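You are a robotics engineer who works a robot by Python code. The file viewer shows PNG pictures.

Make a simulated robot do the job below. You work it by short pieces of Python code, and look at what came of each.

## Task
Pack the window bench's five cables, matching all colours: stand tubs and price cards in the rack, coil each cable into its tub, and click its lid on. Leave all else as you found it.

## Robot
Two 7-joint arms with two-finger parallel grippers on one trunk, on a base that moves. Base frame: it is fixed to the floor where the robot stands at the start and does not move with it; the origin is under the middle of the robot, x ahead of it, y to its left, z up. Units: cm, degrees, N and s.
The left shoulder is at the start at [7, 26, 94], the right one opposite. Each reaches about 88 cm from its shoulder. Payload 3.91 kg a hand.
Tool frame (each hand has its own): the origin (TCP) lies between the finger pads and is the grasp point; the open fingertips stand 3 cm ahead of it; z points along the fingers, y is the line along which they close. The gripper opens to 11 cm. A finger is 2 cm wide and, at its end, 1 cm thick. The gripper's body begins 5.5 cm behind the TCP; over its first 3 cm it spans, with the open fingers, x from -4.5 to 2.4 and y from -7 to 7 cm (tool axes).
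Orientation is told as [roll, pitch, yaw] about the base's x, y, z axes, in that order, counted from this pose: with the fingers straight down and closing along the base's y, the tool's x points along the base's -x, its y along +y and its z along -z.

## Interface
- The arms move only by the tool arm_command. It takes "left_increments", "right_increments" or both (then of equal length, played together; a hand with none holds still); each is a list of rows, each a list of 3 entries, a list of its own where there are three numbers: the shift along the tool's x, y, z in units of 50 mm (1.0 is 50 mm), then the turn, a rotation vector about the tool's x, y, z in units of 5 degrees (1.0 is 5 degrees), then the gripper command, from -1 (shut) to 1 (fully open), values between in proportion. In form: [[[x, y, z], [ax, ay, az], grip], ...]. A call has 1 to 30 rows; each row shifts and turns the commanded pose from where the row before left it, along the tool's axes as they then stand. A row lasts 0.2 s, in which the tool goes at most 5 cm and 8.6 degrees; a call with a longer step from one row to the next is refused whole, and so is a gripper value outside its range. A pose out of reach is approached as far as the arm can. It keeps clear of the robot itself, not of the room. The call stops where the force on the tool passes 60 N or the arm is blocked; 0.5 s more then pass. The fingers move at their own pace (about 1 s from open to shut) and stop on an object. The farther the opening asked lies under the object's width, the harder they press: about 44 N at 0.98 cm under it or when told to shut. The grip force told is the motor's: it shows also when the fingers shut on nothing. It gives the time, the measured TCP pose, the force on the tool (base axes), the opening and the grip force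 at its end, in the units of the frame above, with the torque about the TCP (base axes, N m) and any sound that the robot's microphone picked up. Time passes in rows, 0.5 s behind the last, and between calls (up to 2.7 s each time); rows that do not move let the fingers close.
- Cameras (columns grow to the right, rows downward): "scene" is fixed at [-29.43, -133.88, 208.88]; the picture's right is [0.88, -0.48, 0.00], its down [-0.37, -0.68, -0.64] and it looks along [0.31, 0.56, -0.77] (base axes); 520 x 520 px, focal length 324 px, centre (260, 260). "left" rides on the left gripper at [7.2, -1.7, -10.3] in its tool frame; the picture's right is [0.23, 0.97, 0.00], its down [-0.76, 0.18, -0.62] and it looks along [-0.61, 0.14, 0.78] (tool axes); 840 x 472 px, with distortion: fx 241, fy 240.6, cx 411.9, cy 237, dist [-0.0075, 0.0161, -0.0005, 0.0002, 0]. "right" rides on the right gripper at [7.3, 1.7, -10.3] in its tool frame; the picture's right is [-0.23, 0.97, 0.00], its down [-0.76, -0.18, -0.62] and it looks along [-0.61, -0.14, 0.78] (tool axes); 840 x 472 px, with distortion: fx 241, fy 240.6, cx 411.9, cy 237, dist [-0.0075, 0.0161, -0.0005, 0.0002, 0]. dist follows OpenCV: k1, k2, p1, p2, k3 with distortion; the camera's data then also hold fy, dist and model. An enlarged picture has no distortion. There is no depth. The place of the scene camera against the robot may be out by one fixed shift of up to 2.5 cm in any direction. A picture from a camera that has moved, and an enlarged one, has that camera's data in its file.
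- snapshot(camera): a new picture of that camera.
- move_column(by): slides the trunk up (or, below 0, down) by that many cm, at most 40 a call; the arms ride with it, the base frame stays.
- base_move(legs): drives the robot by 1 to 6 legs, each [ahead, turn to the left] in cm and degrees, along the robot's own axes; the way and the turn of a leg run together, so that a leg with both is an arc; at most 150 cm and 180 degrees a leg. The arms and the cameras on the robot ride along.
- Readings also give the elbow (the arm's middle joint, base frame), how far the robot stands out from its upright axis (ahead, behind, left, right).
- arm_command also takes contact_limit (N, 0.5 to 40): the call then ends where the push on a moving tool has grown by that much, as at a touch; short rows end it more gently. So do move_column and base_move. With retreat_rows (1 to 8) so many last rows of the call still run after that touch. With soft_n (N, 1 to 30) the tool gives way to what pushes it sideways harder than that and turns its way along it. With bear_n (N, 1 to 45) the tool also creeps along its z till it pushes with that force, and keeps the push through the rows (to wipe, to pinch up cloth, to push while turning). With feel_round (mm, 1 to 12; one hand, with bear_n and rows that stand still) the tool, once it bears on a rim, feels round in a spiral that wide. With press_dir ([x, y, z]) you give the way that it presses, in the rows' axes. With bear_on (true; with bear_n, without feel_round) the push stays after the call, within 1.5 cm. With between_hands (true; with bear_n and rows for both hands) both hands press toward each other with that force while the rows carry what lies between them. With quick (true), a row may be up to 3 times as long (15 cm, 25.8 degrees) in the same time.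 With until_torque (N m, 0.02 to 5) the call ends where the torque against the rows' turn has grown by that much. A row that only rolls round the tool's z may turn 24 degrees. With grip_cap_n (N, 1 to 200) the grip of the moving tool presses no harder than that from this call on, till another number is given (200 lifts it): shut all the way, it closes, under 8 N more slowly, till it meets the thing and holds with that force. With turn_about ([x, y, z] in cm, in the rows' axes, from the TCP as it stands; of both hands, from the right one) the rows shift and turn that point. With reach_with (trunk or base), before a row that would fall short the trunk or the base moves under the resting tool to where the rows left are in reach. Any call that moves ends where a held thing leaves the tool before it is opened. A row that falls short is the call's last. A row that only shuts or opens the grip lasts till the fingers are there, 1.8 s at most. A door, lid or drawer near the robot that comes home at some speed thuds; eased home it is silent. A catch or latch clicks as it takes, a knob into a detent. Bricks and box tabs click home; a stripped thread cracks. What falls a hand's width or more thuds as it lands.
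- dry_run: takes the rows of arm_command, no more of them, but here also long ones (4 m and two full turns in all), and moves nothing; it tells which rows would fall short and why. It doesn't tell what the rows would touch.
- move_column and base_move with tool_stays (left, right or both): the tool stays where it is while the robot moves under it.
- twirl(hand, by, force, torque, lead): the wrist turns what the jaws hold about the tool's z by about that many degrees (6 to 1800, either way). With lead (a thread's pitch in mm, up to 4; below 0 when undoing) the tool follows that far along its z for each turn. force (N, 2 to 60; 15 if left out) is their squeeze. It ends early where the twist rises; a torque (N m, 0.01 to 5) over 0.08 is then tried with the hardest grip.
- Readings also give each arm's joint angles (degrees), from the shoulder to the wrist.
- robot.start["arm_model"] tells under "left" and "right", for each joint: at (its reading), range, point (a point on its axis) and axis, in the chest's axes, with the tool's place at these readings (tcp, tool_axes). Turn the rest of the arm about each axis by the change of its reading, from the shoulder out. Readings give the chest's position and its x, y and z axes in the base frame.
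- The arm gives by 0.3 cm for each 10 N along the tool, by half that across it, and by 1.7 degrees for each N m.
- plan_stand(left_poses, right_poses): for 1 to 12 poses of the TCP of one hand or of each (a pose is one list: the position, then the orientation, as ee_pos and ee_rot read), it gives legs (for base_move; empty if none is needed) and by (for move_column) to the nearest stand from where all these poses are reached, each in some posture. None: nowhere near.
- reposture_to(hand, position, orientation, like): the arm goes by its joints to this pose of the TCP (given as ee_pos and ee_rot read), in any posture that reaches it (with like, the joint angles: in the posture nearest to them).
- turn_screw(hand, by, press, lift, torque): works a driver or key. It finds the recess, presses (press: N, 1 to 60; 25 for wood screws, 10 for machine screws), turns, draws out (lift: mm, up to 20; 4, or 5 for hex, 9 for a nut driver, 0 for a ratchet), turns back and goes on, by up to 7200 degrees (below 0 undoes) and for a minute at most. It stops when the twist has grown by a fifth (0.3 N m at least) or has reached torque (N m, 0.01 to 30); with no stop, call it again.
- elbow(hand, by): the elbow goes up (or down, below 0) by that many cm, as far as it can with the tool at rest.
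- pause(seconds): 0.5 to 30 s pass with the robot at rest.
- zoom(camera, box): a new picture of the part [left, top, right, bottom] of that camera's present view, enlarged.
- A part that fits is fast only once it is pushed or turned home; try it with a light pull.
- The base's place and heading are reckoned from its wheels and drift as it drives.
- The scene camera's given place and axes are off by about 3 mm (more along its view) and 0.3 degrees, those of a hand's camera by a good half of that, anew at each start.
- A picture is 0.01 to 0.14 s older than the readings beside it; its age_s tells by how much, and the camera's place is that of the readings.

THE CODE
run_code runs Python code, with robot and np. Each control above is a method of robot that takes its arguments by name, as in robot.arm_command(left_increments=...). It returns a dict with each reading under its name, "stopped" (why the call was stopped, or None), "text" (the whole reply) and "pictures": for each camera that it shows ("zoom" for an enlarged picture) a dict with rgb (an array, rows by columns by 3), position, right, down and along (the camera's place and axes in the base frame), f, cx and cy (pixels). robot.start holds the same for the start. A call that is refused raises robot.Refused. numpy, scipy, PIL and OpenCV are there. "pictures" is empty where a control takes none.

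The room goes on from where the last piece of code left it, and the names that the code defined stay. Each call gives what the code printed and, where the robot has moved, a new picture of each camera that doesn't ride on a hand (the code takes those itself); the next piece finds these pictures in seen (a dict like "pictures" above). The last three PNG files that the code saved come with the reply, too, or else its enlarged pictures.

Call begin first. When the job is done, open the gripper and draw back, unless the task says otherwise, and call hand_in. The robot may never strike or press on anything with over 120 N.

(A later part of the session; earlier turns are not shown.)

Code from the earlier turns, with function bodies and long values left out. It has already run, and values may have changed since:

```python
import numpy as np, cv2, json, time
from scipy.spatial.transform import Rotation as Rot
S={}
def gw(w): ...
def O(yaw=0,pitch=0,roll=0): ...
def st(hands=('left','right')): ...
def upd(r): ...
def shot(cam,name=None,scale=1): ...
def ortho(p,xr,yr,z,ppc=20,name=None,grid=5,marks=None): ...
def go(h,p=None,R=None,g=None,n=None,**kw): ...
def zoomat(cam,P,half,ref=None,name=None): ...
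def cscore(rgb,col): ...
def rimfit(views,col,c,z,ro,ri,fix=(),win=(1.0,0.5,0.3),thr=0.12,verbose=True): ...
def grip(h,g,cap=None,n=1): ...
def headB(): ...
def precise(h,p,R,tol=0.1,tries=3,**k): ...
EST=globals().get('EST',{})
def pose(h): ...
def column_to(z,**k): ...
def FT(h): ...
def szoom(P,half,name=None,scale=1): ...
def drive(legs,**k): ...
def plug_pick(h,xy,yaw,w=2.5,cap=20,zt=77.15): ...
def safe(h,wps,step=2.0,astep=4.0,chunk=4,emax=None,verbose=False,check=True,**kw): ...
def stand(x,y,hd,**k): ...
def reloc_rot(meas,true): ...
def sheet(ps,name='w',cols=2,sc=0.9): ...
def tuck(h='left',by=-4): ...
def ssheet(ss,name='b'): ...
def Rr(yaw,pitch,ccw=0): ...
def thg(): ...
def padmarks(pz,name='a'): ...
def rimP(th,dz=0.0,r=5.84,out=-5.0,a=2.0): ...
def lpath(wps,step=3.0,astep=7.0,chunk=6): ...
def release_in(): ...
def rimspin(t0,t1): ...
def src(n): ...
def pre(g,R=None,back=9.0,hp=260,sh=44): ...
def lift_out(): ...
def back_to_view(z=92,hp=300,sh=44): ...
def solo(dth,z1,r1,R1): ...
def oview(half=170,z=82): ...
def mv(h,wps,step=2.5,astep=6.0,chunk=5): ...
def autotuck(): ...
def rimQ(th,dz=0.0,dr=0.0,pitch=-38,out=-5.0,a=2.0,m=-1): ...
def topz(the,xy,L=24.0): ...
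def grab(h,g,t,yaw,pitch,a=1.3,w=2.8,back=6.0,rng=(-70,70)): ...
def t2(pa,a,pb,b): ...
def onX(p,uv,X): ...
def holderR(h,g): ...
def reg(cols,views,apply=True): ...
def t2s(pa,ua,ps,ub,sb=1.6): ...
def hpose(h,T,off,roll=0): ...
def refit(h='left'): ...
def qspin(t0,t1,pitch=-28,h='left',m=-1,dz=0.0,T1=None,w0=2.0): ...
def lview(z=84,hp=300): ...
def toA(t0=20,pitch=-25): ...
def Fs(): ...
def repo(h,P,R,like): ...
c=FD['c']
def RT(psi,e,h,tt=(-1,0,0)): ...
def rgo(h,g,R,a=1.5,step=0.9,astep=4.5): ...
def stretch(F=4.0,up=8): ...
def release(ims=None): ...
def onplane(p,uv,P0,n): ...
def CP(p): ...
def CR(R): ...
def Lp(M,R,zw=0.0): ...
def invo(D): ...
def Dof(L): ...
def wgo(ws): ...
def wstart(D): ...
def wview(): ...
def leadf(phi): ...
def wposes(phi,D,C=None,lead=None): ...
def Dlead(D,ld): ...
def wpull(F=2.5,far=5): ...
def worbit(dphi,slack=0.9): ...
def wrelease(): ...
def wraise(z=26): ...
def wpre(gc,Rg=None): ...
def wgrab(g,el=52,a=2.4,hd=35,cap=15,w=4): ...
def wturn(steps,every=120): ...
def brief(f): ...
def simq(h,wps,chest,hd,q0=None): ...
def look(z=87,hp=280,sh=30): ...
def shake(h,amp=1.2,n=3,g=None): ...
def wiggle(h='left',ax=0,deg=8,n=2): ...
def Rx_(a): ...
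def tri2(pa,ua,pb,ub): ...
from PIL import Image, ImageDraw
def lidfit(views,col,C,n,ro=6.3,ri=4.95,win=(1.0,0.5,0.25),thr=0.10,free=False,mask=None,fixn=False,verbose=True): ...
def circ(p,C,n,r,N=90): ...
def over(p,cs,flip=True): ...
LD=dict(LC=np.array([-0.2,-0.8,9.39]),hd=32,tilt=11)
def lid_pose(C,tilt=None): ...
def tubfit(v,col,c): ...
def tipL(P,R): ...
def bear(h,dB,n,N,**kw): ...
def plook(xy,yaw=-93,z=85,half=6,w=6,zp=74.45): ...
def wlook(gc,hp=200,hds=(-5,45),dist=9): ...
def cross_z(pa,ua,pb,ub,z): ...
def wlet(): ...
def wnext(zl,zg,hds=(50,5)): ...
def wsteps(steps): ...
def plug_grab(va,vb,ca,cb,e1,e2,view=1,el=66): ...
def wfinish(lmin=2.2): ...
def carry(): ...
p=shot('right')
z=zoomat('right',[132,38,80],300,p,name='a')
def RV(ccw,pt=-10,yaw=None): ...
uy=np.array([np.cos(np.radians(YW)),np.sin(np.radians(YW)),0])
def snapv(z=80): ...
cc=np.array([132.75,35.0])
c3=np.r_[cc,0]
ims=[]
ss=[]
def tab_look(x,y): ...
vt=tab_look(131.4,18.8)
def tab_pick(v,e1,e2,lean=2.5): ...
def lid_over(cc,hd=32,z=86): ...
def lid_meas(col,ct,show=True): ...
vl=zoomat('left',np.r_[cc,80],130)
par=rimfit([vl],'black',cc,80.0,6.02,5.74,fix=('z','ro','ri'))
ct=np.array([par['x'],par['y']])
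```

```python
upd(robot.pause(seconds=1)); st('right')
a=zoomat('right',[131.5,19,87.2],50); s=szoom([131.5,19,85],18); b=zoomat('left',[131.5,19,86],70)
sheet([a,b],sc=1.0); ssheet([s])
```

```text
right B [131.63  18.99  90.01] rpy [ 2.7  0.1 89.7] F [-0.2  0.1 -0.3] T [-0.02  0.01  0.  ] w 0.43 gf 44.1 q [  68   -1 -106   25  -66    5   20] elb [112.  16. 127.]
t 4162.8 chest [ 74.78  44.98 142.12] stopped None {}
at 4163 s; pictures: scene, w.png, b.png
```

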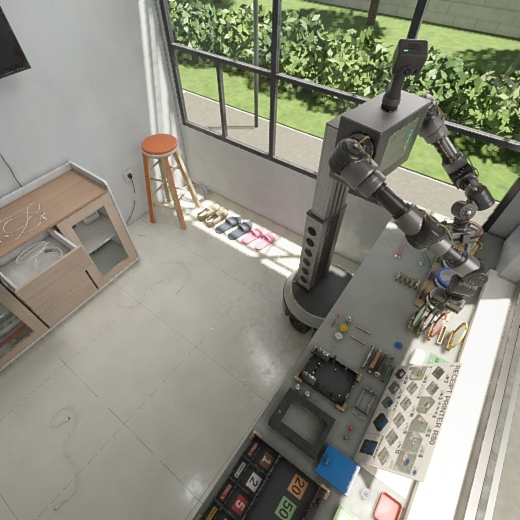

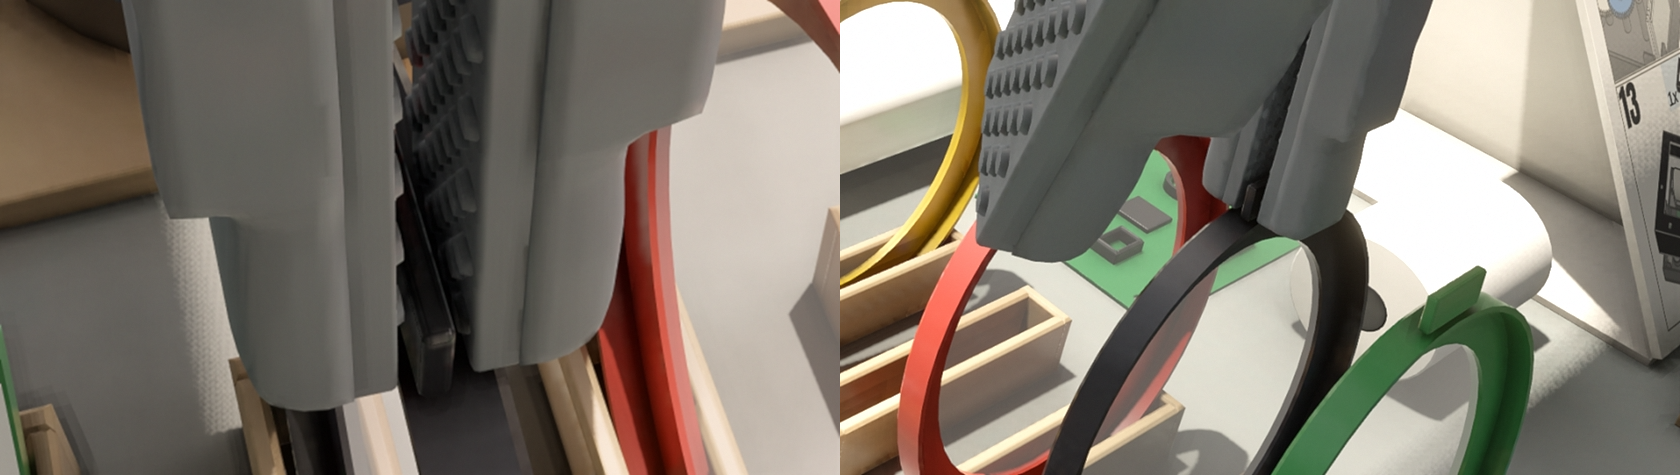

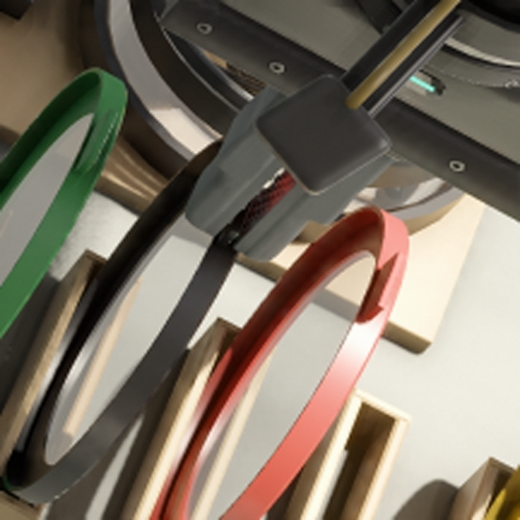

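```python
def tab_shut():
    for i in range(3):
        grip('right',-1,cap=200,n=3); w=S['right_gripper_width']; print('w',w,pose('right')[0])
        if 0.05<w<0.25: return True
        p0,R=pose('right'); grip('right',gw(1.0),n=2); go('right',p0+[0,0,0.1],R,quiet=True)
    return False
def tab_lift():
    p0,R=pose('right'); go('right',p0+[0,0,3],R,step=0.4,quiet=True)
    mv('right',[(p0+[0,0,16],R)],step=2,astep=6,chunk=8)
p0,R=pose('right'); grip('right',gw(1.0),n=2); go('right',p0+[0,0,0.1],R,quiet=True)
if tab_shut():
    tab_lift()
    mv('right',[([124,19,107],Rr(10,-25,90)),([120,22,103],Rr(25,-60,90))],step=2,astep=6,chunk=8)
    LD['LC']=np.array([-0.3,-0.85,9.45])
    lid_over(ct,32,92); lid_over(ct,32,83.3)
    C,n=lid_meas('black',ct); st('right')
```

```text
w 0.09 [131.59  18.95  90.07]
black C [132.81  35.71  83.49] n [0.2  0.09 0.98] tilt 12.6 ro 6.30 ri 5.05 N [102] med 0.038
  in tool [-0.59 -1.05  9.29] [ 0.02 -1.    0.03] rel [0.11 0.37]
right B [125.22  30.26  84.24] rpy [-79.  -0. 122.] F [ 0.   0.5 -0.2] T [ 0.01 -0.02 -0.01] w 0.09 gf 44.2 q [  30   16 -104   53   45    7  -29] elb [ 94.   8. 109.]
t 4175.7 chest [ 74.8   44.89 141.69] stopped None {}
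at 4176 s; pictures: scene, w.png
```

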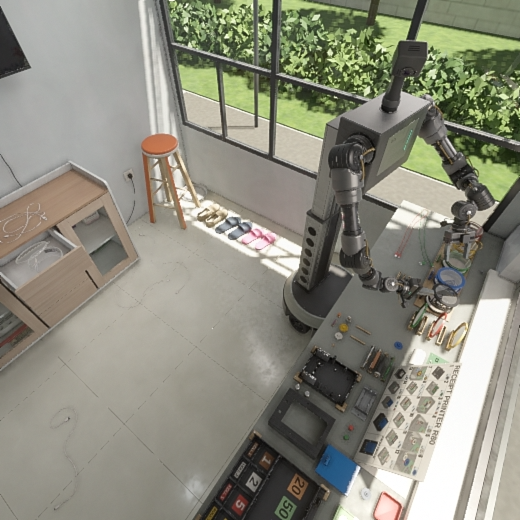

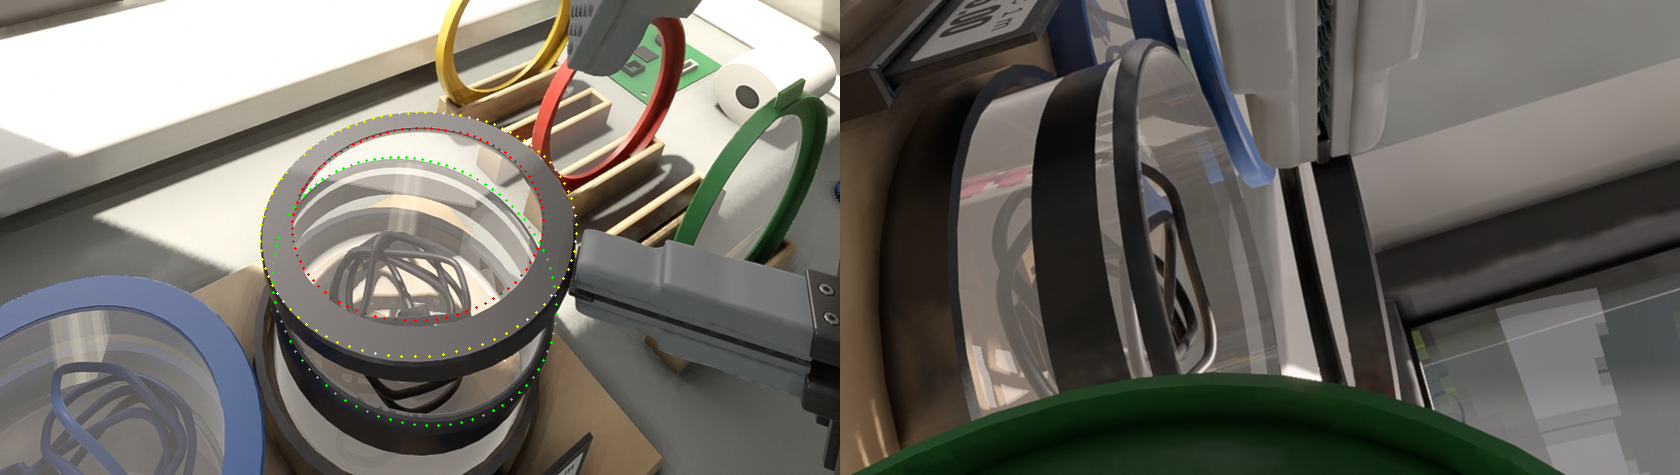

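```python
def lid_set(col,ct,C):
    d=LD['d']; pR,RR=pose('right')
    upd(robot.pause(seconds=1)); F0,T0=FT('right')
    want=np.r_[ct,0]+0.42*d+[-0.03,0.05,0]; P1=pR+np.r_[(want-C)[:2],0]; P1[2]=pR[2]-(C[2]-82.25)
    precise('right',P1,RR,tol=0.06); ax=np.cross([0,0,1],d)
    for dz in (0.25,0.45,0.65,0.85,1.0):
        go('right',P1-[0,0,dz],RR,step=0.2,quiet=True); upd(robot.pause(seconds=0.6)); F,T=FT('right'); tq=-(T-T0)@ax; print(dz,(F-F0).round(1),round(tq,3),pose('right')[0])
        if tq>0.08: break
    p1=pose('right')[0]
    for k in (0.2,0.4,0.55,0.7,0.85):
        go('right',p1-k*d,RR,step=0.1,quiet=True); upd(robot.pause(seconds=0.6)); F,T=FT('right'); print(k,(F-F0).round(1),(T-T0).round(3))
        if (F-F0)@d>1.7: break
    go('right',pose('right')[0]+0.08*d,RR,quiet=True)
    for w in (0.7,1.4,2.1,2.8,3.6,4.6): grip('right',gw(w),n=1)
    return lid_lie(col,ct-0.2*d[:2])
def lid_lie(col,c):
    vl=zoomat('left',np.r_[c,80],130)
    C,n,ro,ri=lidfit([vl],col,np.r_[c,80.9],[0,0,1],ri=5.05,win=(0.8,0.5,0.25))
    print('high side azimuth',np.degrees(np.arctan2(-n[1],-n[0])).round(0))
    sheet([over(vl,[(C,n,ro,'yellow'),(C,n,ri,'red')]),zoomat('right',np.r_[c,80],110)],sc=1.0); szoom(np.r_[c,79],17,'b',1.2)
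    return C,n
C,n=lid_set('black',ct+[0.05,-0.05],C)
```

```text
0.25 [-0.  -0.1  0.8] -0.019 [125.47  30.11  82.76]
0.45 [-0.3  0.   0.2] 0.002 [125.48  30.12  82.55]
0.65 [0.3 0.8 1.2] 0.062 [125.5   30.15  82.38]
0.85 [-0.8  0.1  2.8] 0.161 [125.5   30.13  82.15]
0.2 [-0.2  0.3  2.5] [ 0.07 -0.17  0.01]
0.4 [0.8 2.4 1.6] [ 0.14 -0.14  0.06]
black C [132.95  35.44  80.88] n [ 0.06 -0.02  1.  ] tilt 3.7 ro 6.30 ri 5.05 N [129] med 0.025
high side azimuth 161.0
at 4189 s; pictures: scene, w.png, b.png
```

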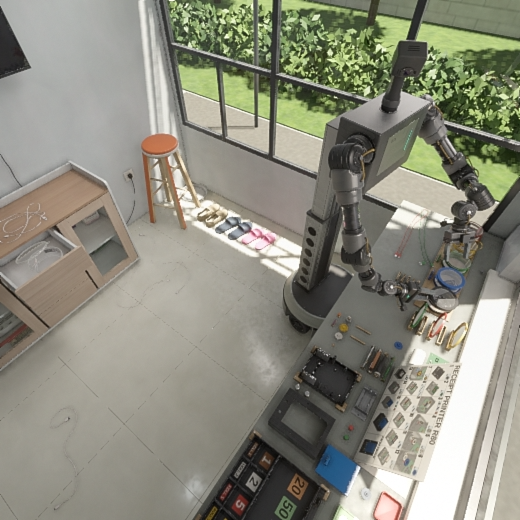

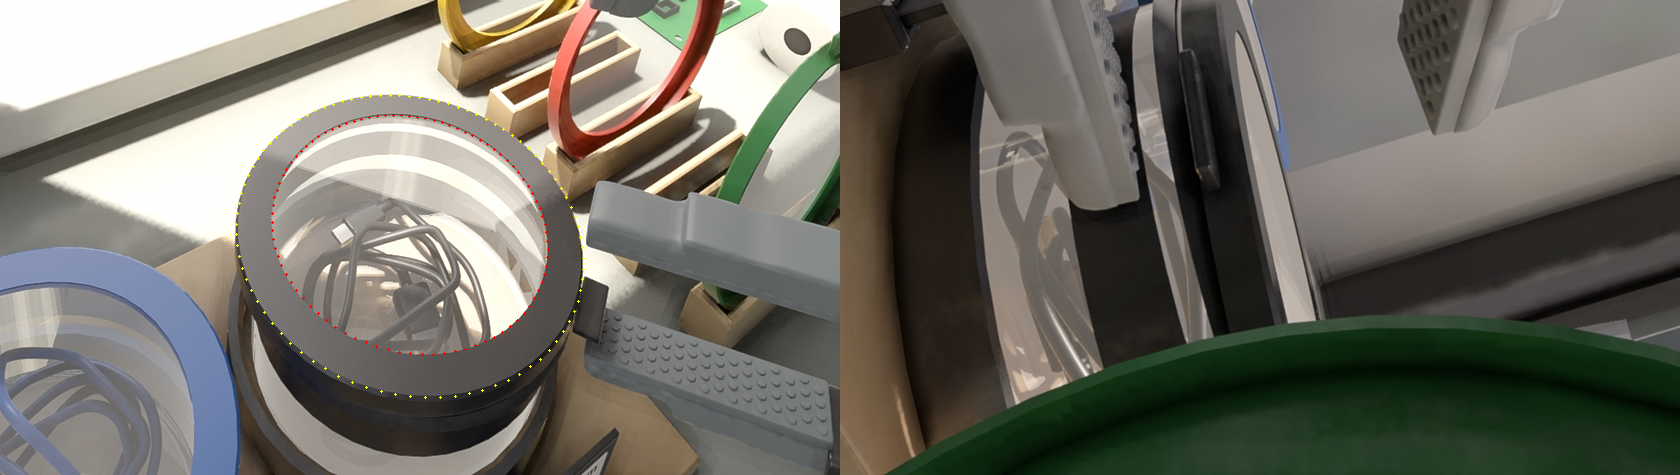

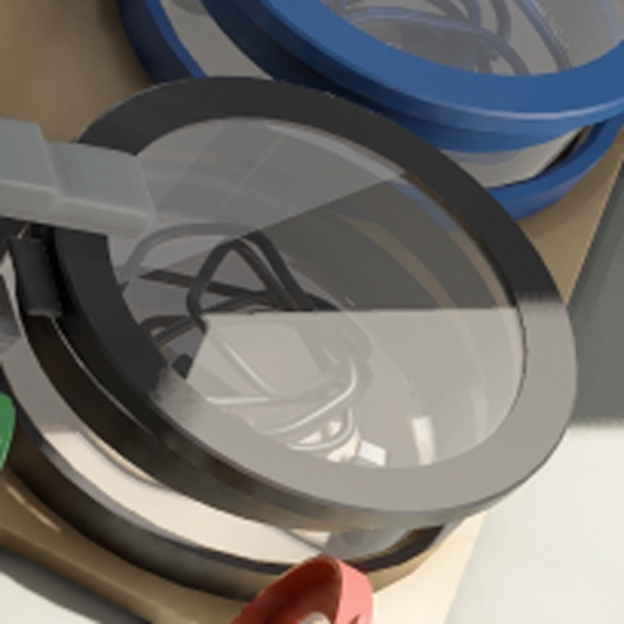

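```python
def lid_press(col,C,az,view):
    d=LD['d']; pR,RR=pose('right')
    mv('right',[(pR-2.5*d,RR),(pR-5*d+[0,0,1.5],RR)],step=1.0)
    grip('left',-1,cap=20,n=1)
    RLp=O(-30+headB()*0.5,-10); c=np.array(C[:2])+[-0.15,-0.1]
    mv('left',[(tipL(np.r_[c,92],RLp),RLp),(tipL(np.r_[c,82.2],RLp),RLp)],step=2,astep=5)
    r=go('left',tipL(np.r_[c,80.2],RLp),RLp,step=0.15,contact_limit=2.0,quiet=True,check=False); EST.pop('left',None)
    u=np.array([np.cos(np.radians(az)),np.sin(np.radians(az)),0]); snapped=False
    for dv,n_,N in [(0*u,5,4),(0.3*u,6,4),(0.3*u,6,4),(0.2*u,6,5)]:
        r=bear('left',dv,n_,N)
        if 'snap' in r['text'] or 'click' in r['text']: snapped=True; break
    r=bear('left',-0.12*u,4,5); snapped|='snap' in r['text']
    r=bear('left',[0,0,0],8,15); snapped|='snap' in r['text']
    pL,RL=pose('left')
    mv('left',[(pL+[0,0,3],RL),view+(gw(8),)],step=2,astep=6,chunk=8)
    print('SNAPPED' if snapped else 'NO SNAP'); return lid_lie(col,c+0.3*u[:2])
C,n=lid_press('black',C,161,(np.r_[cc+[-5.5,8.2],101],O(-45,-30)))
```

```text
tip [132.58  35.36  80.86] F [-0.2 -0.2  3.2] None []
tip [132.36  35.55  80.86] F [ 0.7 -1.8  4.1] None []
   >> heard: snap
tip [132.08  35.62  80.54] F [-0.   0.1  5.2] None ['heard: snap']
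tip [132.1   35.61  80.53] F [-2.1 -0.2  4.9] None []
tip [132.2   35.55  80.48] F [-1.9  0.6 14.4] None []
SNAPPED
black C [132.45  35.41  80.74] n [ 0.   -0.01  1.  ] tilt 0.5 ro 6.30 ri 5.05 N [132] med 0.021
high side azimuth 110.0
at 4213 s; pictures: scene, w.png, b.png
```

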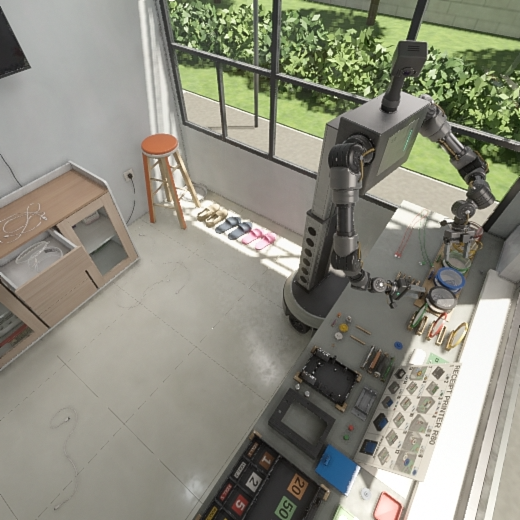

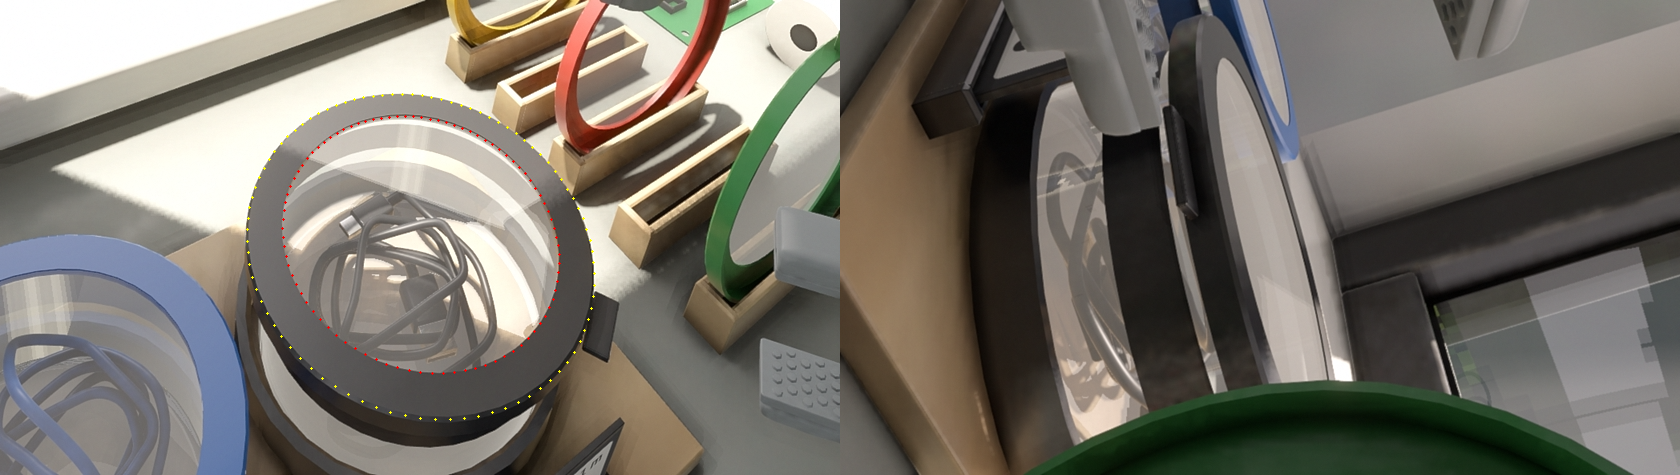

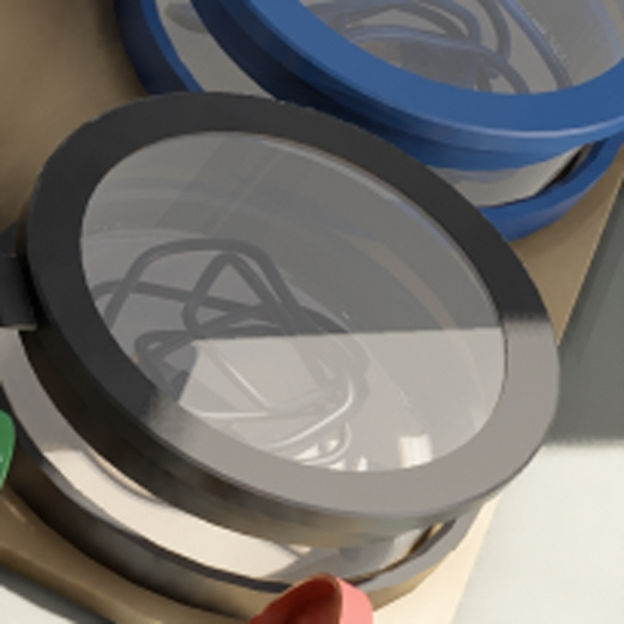

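```python
reloc_rot([[132.45,35.41]],[[131.9,34.8]])
def r_park():
    pR,RR=pose('right'); d=LD['d']
    mv('right',[(pR-3*d+[0,0,8],RR),(CP([48,-18,-38]),CR(Rr(38,-60,45))),(CP([48,-20,-32]),CR(O(40,-52)),gw(8))],step=2.5,astep=7,chunk=8)
r_park()
mv('left',[(CP([50,8,-38]),CR(O(-25,-45)))],step=2.5,astep=7,chunk=8)
stand(50,46.0,0)
column_to(132)
mv('left',[([104,76,96],O(8,-20),gw(8))],step=2.5,astep=7,chunk=6)
p=shot('left'); st()
im=ortho(p,(98,126),(46,100),74.2,ppc=24,name='b')
z=zoomat('left',[107,93,74.2],110); ortho(z,(100,114),(84,100),74.3,ppc=55,name='a',grid=2);
```

```text
reloc turn -0.68 shift [-0.55 -0.61]
[[0.0, 8.262318728380535], [-24.297374351249474, 0.0], [0.0, 2.492743836449563]]
base B [49.71 45.9 ] heading 0.0 stopped None stands out [54.5, 28.4, 49.9, 63.8]
Traceback (most recent call last):
  File "code501", line 9, in <module>
    mv('left',[([104,76,96],O(8,-20),gw(8))],step=2.5,astep=7,chunk=6)
    ~~^^^^^^^^^^^^^^^^^^^^^^^^^^^^^^^^^^^^^^^^^^^^^^^^^^^^^^^^^^^^^^^^
Unsafe: left elbow [ 84.62  93.02 116.58]
at 4227 s; pictures: scene
```

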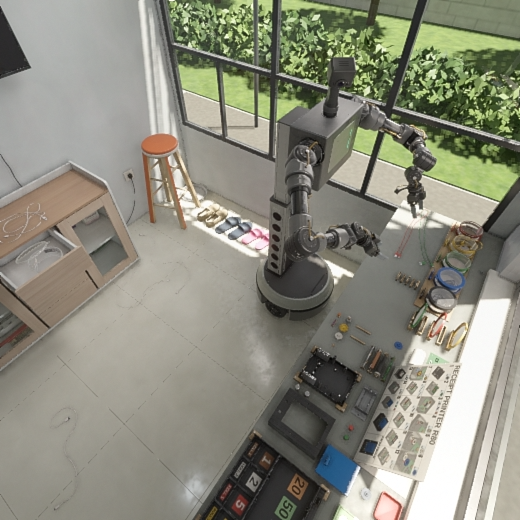

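```python
st('left')
tuck('left',-14)
st('left')
p=shot('left')
im=ortho(p,(98,126),(46,100),74.2,ppc=24,name='b')
s=szoom([107,93,74.2],18,'a',1.6)
```

```text
left B [102.67  68.48  95.39] rpy [ -1.9 -28.2  -2.1] F [-0.2  0.5 -0.7] T [0.01 0.   0.  ] w 7.98 gf 0.0 q [ 59  38 -70 112 -84 -47 150] elb [ 85.  92. 117.]
t 4226.9 chest [ 49.84  46.09 131.86] stopped None {}
  tuck left [ 84.6  93.  116.6] -> [ 84.6  92.7 116.8] [ 59  38 -70 112 -84 -47 150]
left B [102.66  68.46  95.38] rpy [ -1.8 -28.2  -2.1] F [-0.1  1.2 -0.6] T [ 0.   -0.06 -0.01] w 7.98 gf 0.1 q [ 59  38 -70 112 -84 -47 150] elb [ 85.  92. 117.]
t 4227.4 chest [ 49.85  46.07 131.86] stopped None {}
at 4227 s; pictures: scene, b.png, a.png
```

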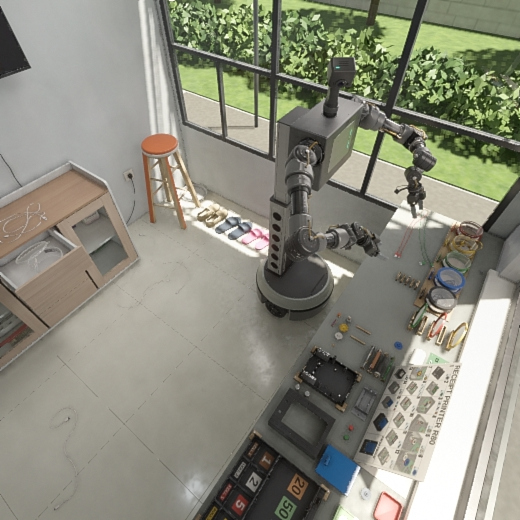

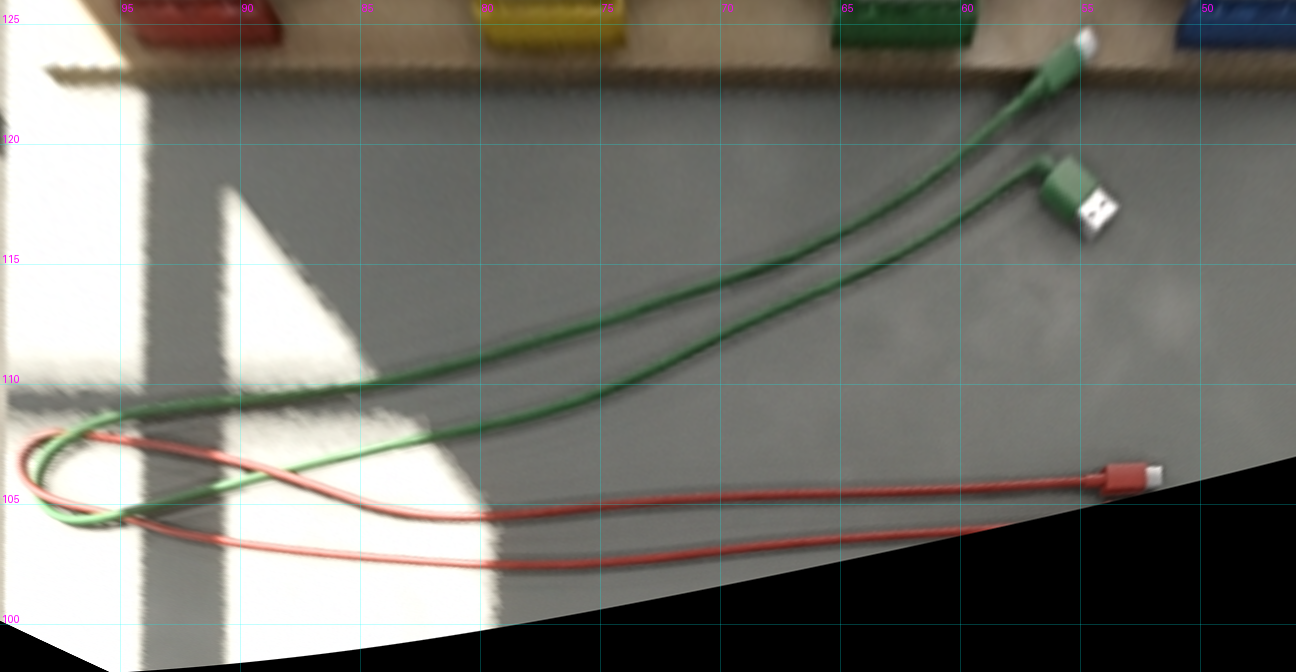

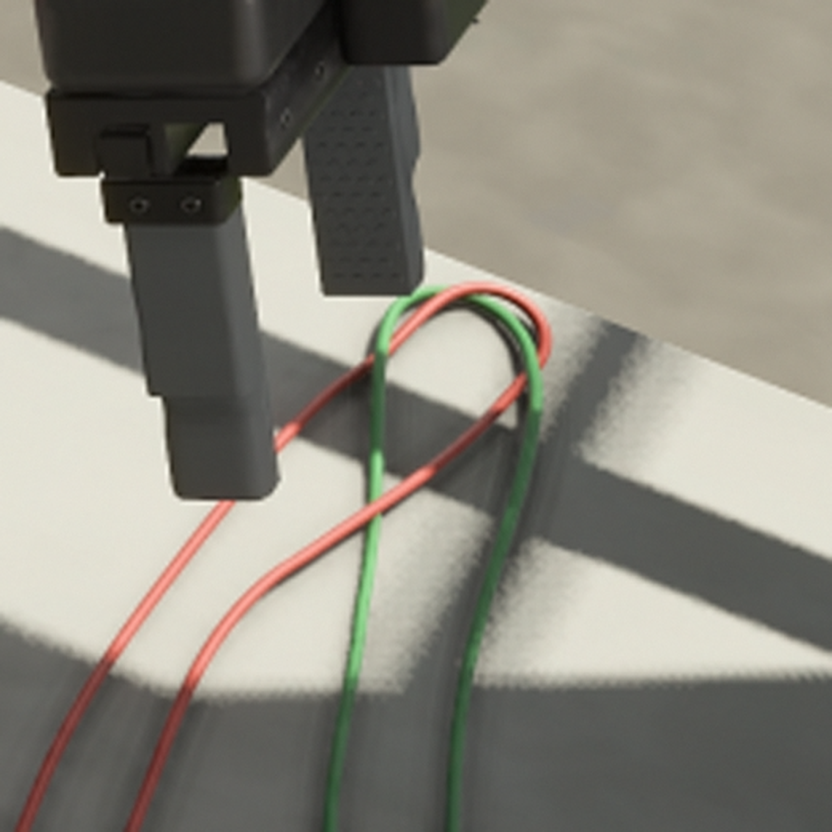

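```python
def find_strand(p,col,xy,r=1.6,z=74.2):
    im=ortho(p,(xy[0]-4,xy[0]+4),(xy[1]-4,xy[1]+4),z,ppc=20); sc=cscore(im,col); m=(sc>0.5*sc.max()).astype(np.uint8)
    X=xy[0]+4-(np.arange(160)+.5)/20; Y=xy[1]+4-(np.arange(160)+.5)/20; XX,YY=np.meshgrid(X,Y,indexing='ij')
    D=np.hypot(XX-xy[0],(YY-xy[1])*2); i=np.unravel_index(np.argmin(np.where(m>0,D,99)),D.shape); c=np.array([XX[i],YY[i]])
    m2=m*(np.hypot(XX-c[0],YY-c[1])<r); nl,lab=cv2.connectedComponents(m2.astype(np.uint8)); k=lab==lab[i]
    P=np.c_[XX[k],YY[k]]; c=P.mean(0); u=np.linalg.svd(P-c,full_matrices=False)[2][0]
    if u[1]>0: u=-u
    return c,np.degrees(np.arctan2(u[1],u[0]))
def pinch(col,xy,yaw=-90,w=1.6):
    mv('left',[([xy[0],xy[1],85],O(yaw),gw(6))],step=2.5,astep=7,chunk=4)
    p=zoomat('left',[xy[0],xy[1],74.3],160); c,a=find_strand(p,col,xy); print(col,c,round(a))
    grip('left',gw(w),n=1); plug_pick('left',c,a,w=w,cap=15)
    if not 0.15<S['left_gripper_width']<0.45: raise Exception('no cable')
    return c,a
def laydown(xy,yaw,w=1.2):
    mv('left',[([xy[0],xy[1],78.2],O(yaw))],step=1.5,astep=6,chunk=8); go('left',[xy[0],xy[1],77.35],O(yaw),step=0.4,quiet=True)
    grip('left',gw(w),n=2); go('left',[xy[0],xy[1],82],O(yaw),step=1.5,quiet=True)
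def overview():
    mv('left',[([106,58,93],O(-50,-12)),([104,60,95],O(-15,-18),gw(8))],step=2.5,astep=7,chunk=4)
    p=shot('left'); ortho(p,(96,126),(46,100),74.2,ppc=24,name='b'); szoom([108,80,74.2],40,'a',1.6); return p
safe('left',[([105,60,94],O(-10,-20)),([108,56,91],O(-45,-8))],step=2,astep=4,chunk=3,emax=93.5)
st('left')
c,a=pinch('green',[117.8,58.7],-62)
mv('left',[([c[0],c[1],77.8],O(a)),([114,57,77.8],O(-72))],step=1.0)
laydown([110.6,56.3],-82)
p=overview()
```

```text
left B [107.98  55.99  91.01] rpy [ -0.  -8. -45.] F [-0.2 -0.8 -0.7] T [-0.01  0.02  0.01] w 7.98 gf 0.1 q [ 77  14 -97  74 -69 -11 103] elb [ 94.  77. 123.]
t 4233.3 chest [ 49.9   46.07 131.75] stopped None {}
Traceback (most recent call last):
  File "code503", line 23, in <module>
    c,a=pinch('green',[117.8,58.7],-62)
        ~~~~~^^^^^^^^^^^^^^^^^^^^^^^^^^
  File "code503", line 10, in pinch
    mv('left',[([xy[0],xy[1],85],O(yaw),gw(6))],step=2.5,astep=7,chunk=4)
    ~~^^^^^^^^^^^^^^^^^^^^^^^^^^^^^^^^^^^^^^^^^^^^^^^^^^^^^^^^^^^^^^^^^^^
Short: left: left hand would fall short: row 1 (row 1: joint 3 at its end (1 is at the shoulder); short by 1.7 cm and 3.0 degrees; another posture of the arm reaches the last pose; with reach_with the robot looks for a place from which the rows are in reach)
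at 4235 s; pictures: scene
```

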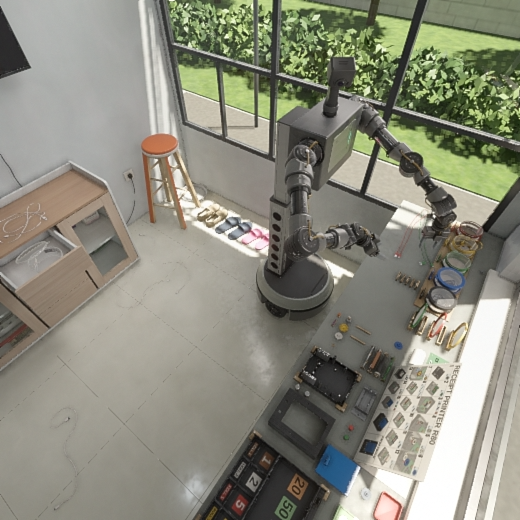

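```python
st('left')
mv('left',[([110,57,94],O(-55,-8))],step=2.5,astep=7,chunk=4)
column_to(123,tool_stays='both'); st()
c,a=pinch('green',[117.8,58.7],-62)
mv('left',[([c[0],c[1],77.8],O(a)),([114,57,77.8],O(-72))],step=1.0)
laydown([110.6,56.3],-82)
st('left'); s=szoom([110,76,74.2],50,'a',1.6)
```

```text
left B [115.81  58.15  86.26] rpy [  0.2  -1.7 -58.6] F [0.3 0.2 0. ] T [-0.05  0.04 -0.01] w 5.97 gf 0.0 q [  75  -10 -134   18  -57   32   76] elb [ 92.  62. 121.]
t 4234.9 chest [ 49.83  46.04 132.05] stopped None {}
left B [109.9   56.97  94.06] rpy [ -0.   -7.7 -55. ] F [ 0.6  0.  -0.6] T [-0.    0.01  0.01] w 5.97 gf 0.2 q [ 90  15 -97  77 -76   1  98] elb [ 95.  78. 123.]
right B [98.05 26.16 99.87] rpy [ -0.5 -51.9  40.2] F [0.6 0.3 0.2] T [-0.01 -0.    0.01] w 8.06 gf 0.1 q [  84   60 -100  136  -29  -36  102] elb [ 79. -12. 120.]
t 4238.3 chest [ 49.99  46.07 123.17] stopped None {}
green [117.77  58.75] -57
Traceback (most recent call last):
  File "code504", line 4, in <module>
    c,a=pinch('green',[117.8,58.7],-62)
        ~~~~~^^^^^^^^^^^^^^^^^^^^^^^^^^
  File "code503", line 12, in pinch
    grip('left',gw(w),n=1); plug_pick('left',c,a,w=w,cap=15)
                            ~~~~~~~~~^^^^^^^^^^^^^^^^^^^^^^^
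Short: left: left hand would fall short: row 1, 3 (row 1: joint 3 at its end (1 is at the shoulder); short by 0.8 cm and 0.0 degrees; another posture of the arm reaches the last pose; with reach_with the robot looks for a place from which the rows are in reach)
at 4246 s; pictures: scene, 6956_zoom.png
```

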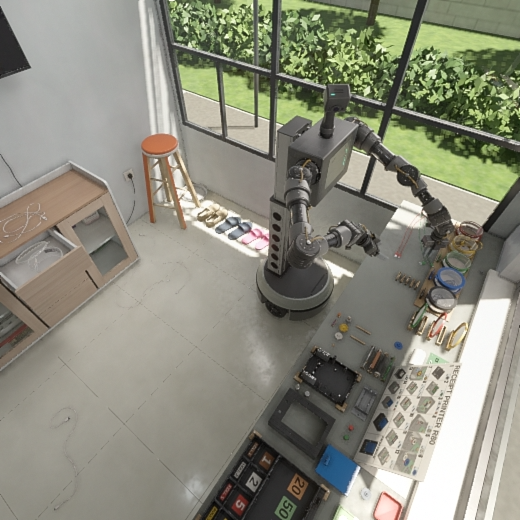

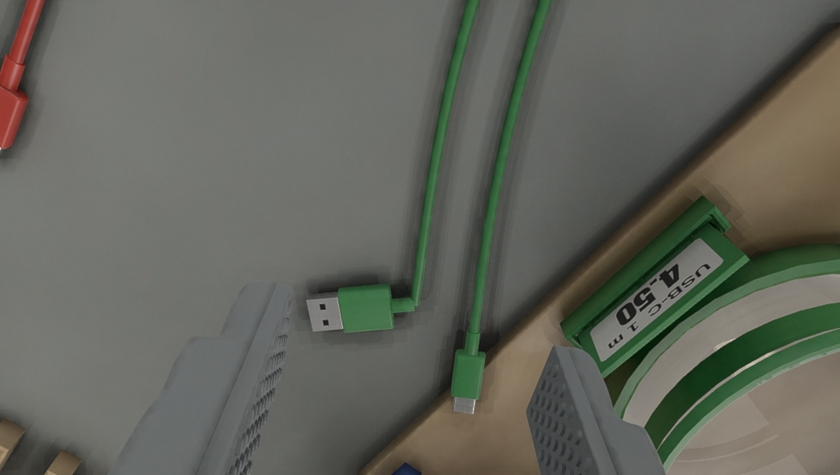

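```python
mv('left',[([110,57,92],O(-55,-8))],step=2.5,astep=7,chunk=4)
drive([[6.0,0]]); column_to(126,tool_stays='both')
c,a=pinch('green',[117.7,58.9],-60,w=1.15)
mv('left',[([c[0],c[1],77.8],O(a)),([114,57,77.8],O(-72))],step=1.0)
laydown([110.6,56.3],-82)
st('left'); s=szoom([110,76,74.2],50,'a',1.6)
```

```text
base B [55.98 46.23] heading -0.1 stopped None stands out [65.6, 28.4, 39.5, 64.3]
green [117.8  59. ] -57
left B [117.79  58.93  77.15] rpy [  0.   -0.  -56.5] F [-0.7 -0.5  0.6] T [-0.   -0.02  0.04] w 0.28 gf 16.4 q [  76   -1 -123   40  -57   14   84] elb [100.  68. 115.]
t 4260.1 chest [ 55.96  46.06 125.89] stopped None {}
left B [110.64  56.3   82.02] rpy [ -0.  -0. -82.] F [-0.4  0.2 -0.1] T [0.   0.01 0.01] w 1.14 gf 0.1 q [  86    6 -124   76  -56    4   80] elb [101.  72. 121.]
t 4266.5 chest [ 55.99  46.13 125.87] stopped None {}
at 4267 s; pictures: scene, a.png
```

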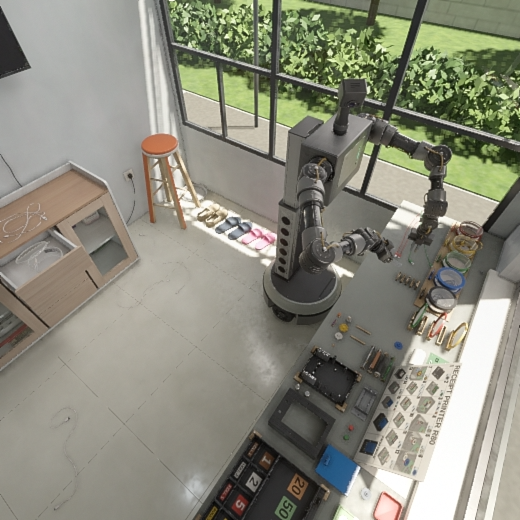

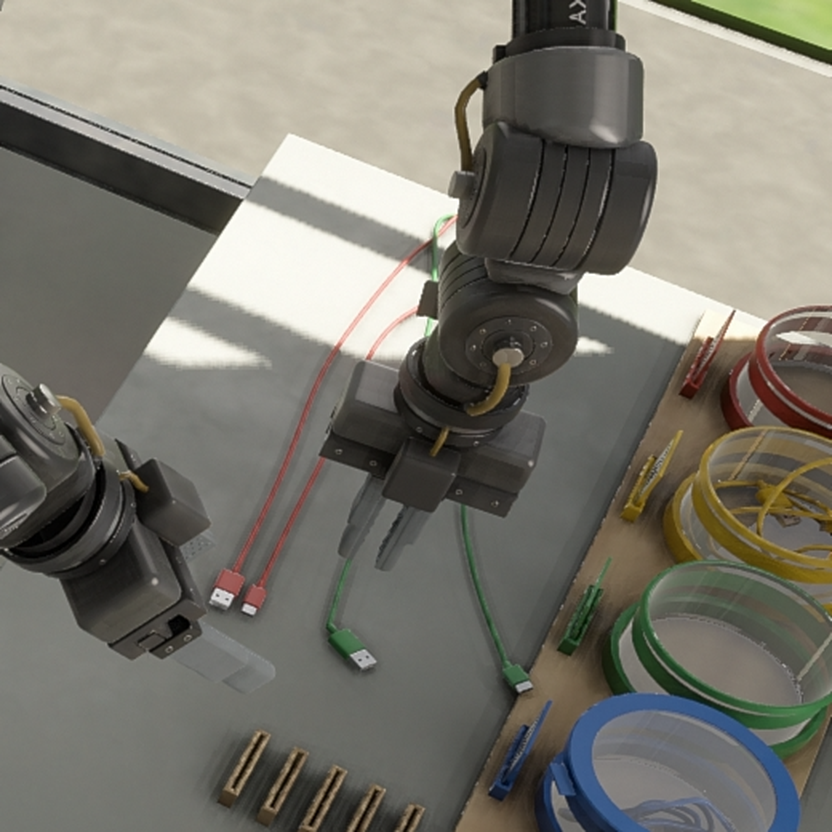

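```python
c,a=pinch('red',[106.1,57.3],-88,w=1.1)
def arc(c,hub,xs,hs,L=None,extra=0.0):
    hub=np.array(hub,float); L=np.linalg.norm(np.array(c)-hub)+extra if L is None else L; out=[]
    for x,h in zip(xs,hs):
        r=np.sqrt(L*L-1.15*h*h); y=hub[1]-np.sqrt(r*r-(x-hub[0])**2)
        out.append(([x,y,77.3+h],O(np.degrees(np.arctan2(y-hub[1],x-hub[0])))))
    return out
w=arc(c,[107.8,96.5],[106.1,106.5,111,116.5,116.3,116],[3,14,15,14,6,1],extra=0.4); print([np.round(x[0],1) for x in w])
mv('left',w,step=1.2,astep=5,chunk=6)
laydown(w[-1][0][:2],-78)
mv('left',[([116,50,90],O(-70,-5))],step=2.5)
st('left'); s=szoom([110,76,74.2],50,'a',1.6)
```

```text
red [105.93  57.34] -87
left B [106.02  57.3   77.13] rpy [ -0.1  -0.1 -87.2] F [-0.2 -0.2 -0.2] T [ 0.03  0.02 -0.01] w 0.27 gf 15.0 q [  81    8 -125   82  -53   -4   79] elb [101.  74. 118.]
t 4276.9 chest [ 55.95  46.15 125.46] stopped None {}
[array([106.1,  57.1,  80.3]), array([106.5,  59.9,  91.3]), array([111. ,  60.5,  92.3]), array([116.5,  60.9,  91.3]), array([116.3,  58.4,  83.3]), array([116. ,  57.8,  78.3])]
left B [115.99  50.02  90.01] rpy [ -0.1  -4.9 -70. ] F [-1.5  0.1  0.5] T [-0.    0.01  0.  ] w 1.17 gf 0.1 q [  89    0 -112   63  -64   10   85] elb [101.  69. 124.]
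t 4291.8 chest [ 56.    46.07 125.72] stopped None {}
at 4292 s; pictures: scene, a.png
```

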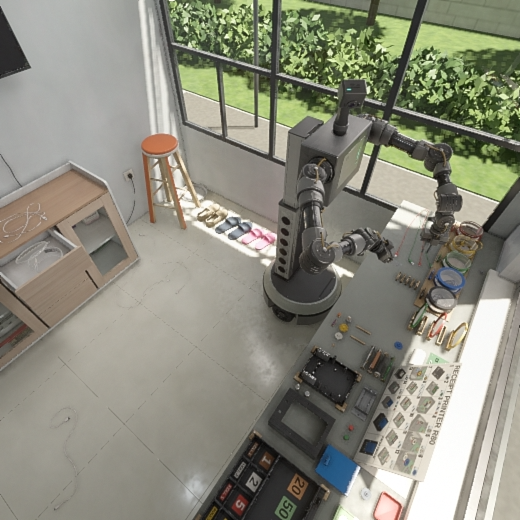

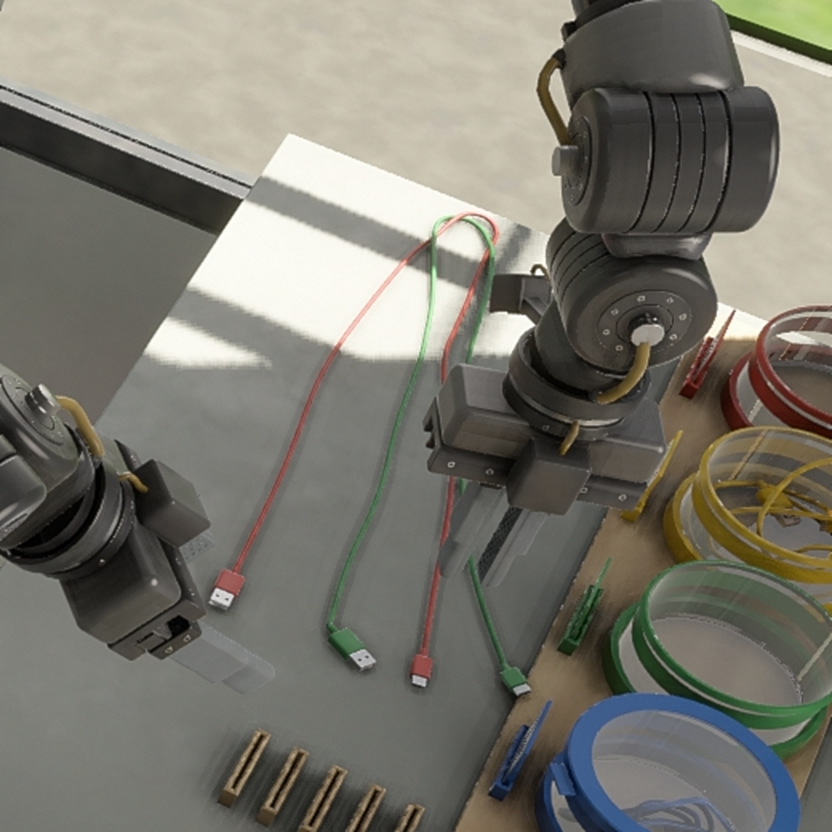

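```python
c,a=pinch('green',[110.4,57.5],-82,w=1.6)
w=arc(c,[104.3,96.5],[c[0],109,103,96,96,96.3],[3,14,15,14,6,1],extra=0.4)
mv('left',w,step=1.2,astep=5,chunk=6)
laydown(w[-1][0][:2],-100)
c,a=pinch('green',[118.6,60.3],-62,w=1.15)
w=arc(c,[108,96.5],[c[0],118,114,109.5,109.5,109.5],[3,13,14,13,6,1],extra=0.5)
mv('left',w,step=1.2,astep=5,chunk=6)
laydown(w[-1][0][:2],-88)
mv('left',[([116,44,92],O(-60,-15))],step=2.5)
st('left'); s=szoom([108,76,74.2],50,'a',1.6); s=szoom([106,90,74.2],20,'b',1.6)
```

```text
green [110.15  57.52] -83
left B [110.16  57.59  77.16] rpy [  0.1   0.  -82.5] F [-1.2  0.4 -0.1] T [ 0.03  0.01 -0.01] w 0.24 gf 16.3 q [  79    7 -120   70  -57   -1   74] elb [100.  73. 116.]
t 4303.2 chest [ 55.92  46.08 125.7 ] stopped None {}
green [119.09  60.48] -60
left B [119.14  60.58  77.17] rpy [  0.1   0.1 -59.8] F [-1.2 -0.5  2. ] T [0.01 0.02 0.01] w 0.27 gf 15.6 q [  73   -3 -119   29  -61   15   71] elb [ 99.  67. 114.]
t 4331.3 chest [ 55.8   46.02 126.12] stopped None {}
left B [116.04  43.98  92.05] rpy [ -0.  -14.9 -60. ] F [-0.6  0.1 -0.5] T [-0.   -0.04 -0.01] w 1.15 gf 0.1 q [  86    0 -100   66  -64   -1   96] elb [101.  69. 123.]
t 4347.9 chest [ 55.94  46.06 125.58] stopped None {}
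at 4348 s; pictures: scene, a.png, b.png
```

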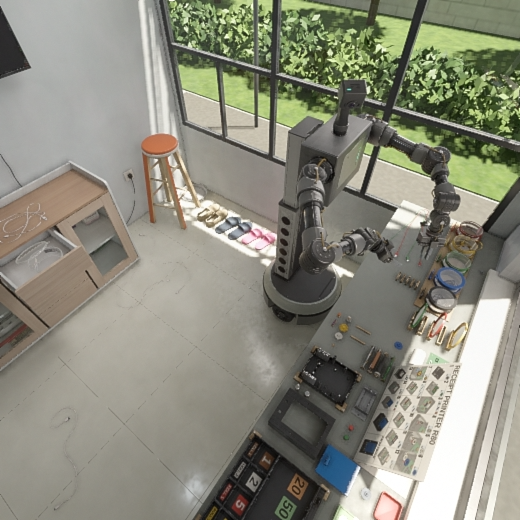

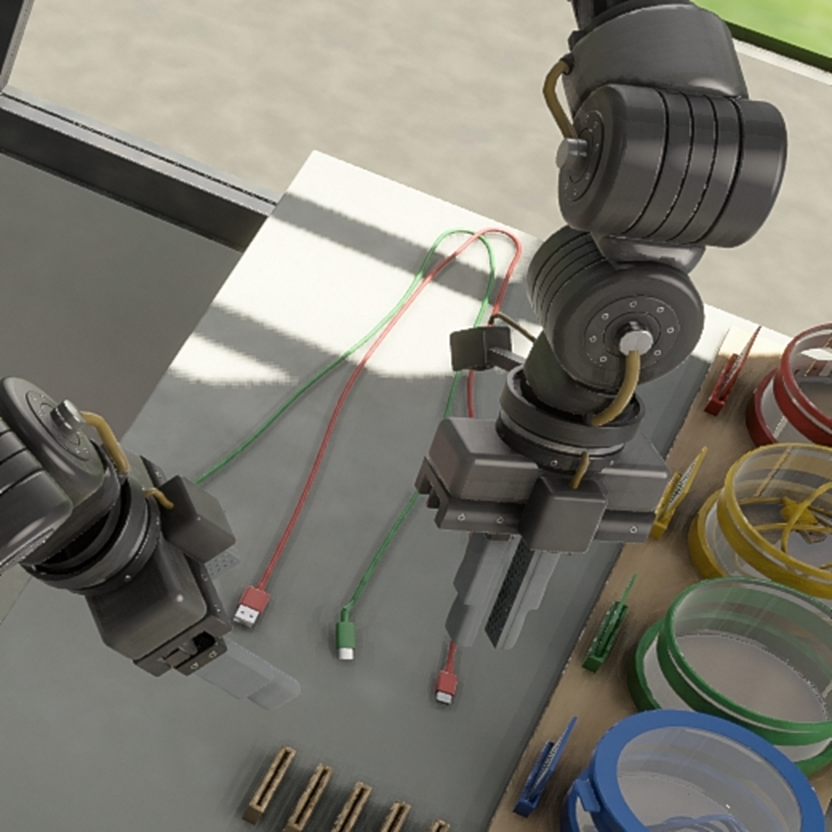

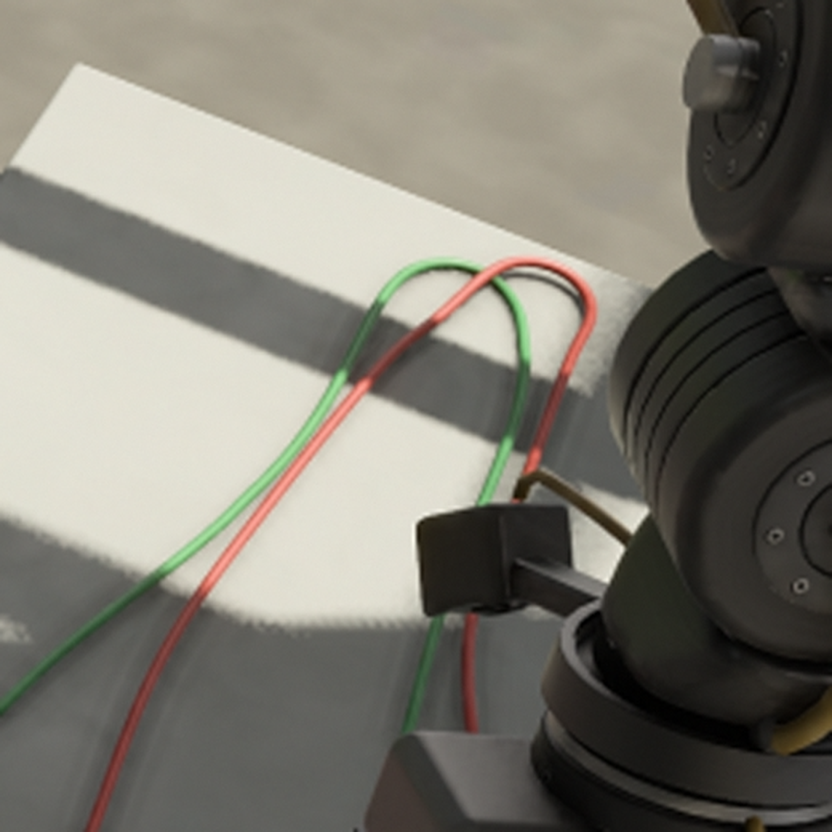

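```python
mv('left',[([112,52,92],O(-75,-8))],step=2.5)
drive([[-6.0,0]]); column_to(131,tool_stays='left')
p=plook([104.5,54]); st()
```

```text
base B [49.79 46.01] heading 0.1 stopped None stands out [62.1, 28.4, 37.2, 64.2]
left B [104.52  53.96  84.99] rpy [ -0.1  -0.  -93. ] F [-0.4  0.5 -0.1] T [ 0.    0.01 -0.01] w 5.94 gf 0.0 q [  79    4 -114   68  -63   -1   63] elb [ 95.  71. 123.]
right B [ 98.08  26.15 104.08] rpy [ -0.4 -52.1  40.1] F [-0.7  0.  -0.1] T [-0.01  0.    0.  ] w 8.06 gf 0.0 q [  76   60 -100  133  -21  -37   92] elb [ 78. -12. 125.]
t 4353.4 chest [ 49.85  46.02 130.87] stopped None {}
at 4353 s; pictures: scene, b.png
```

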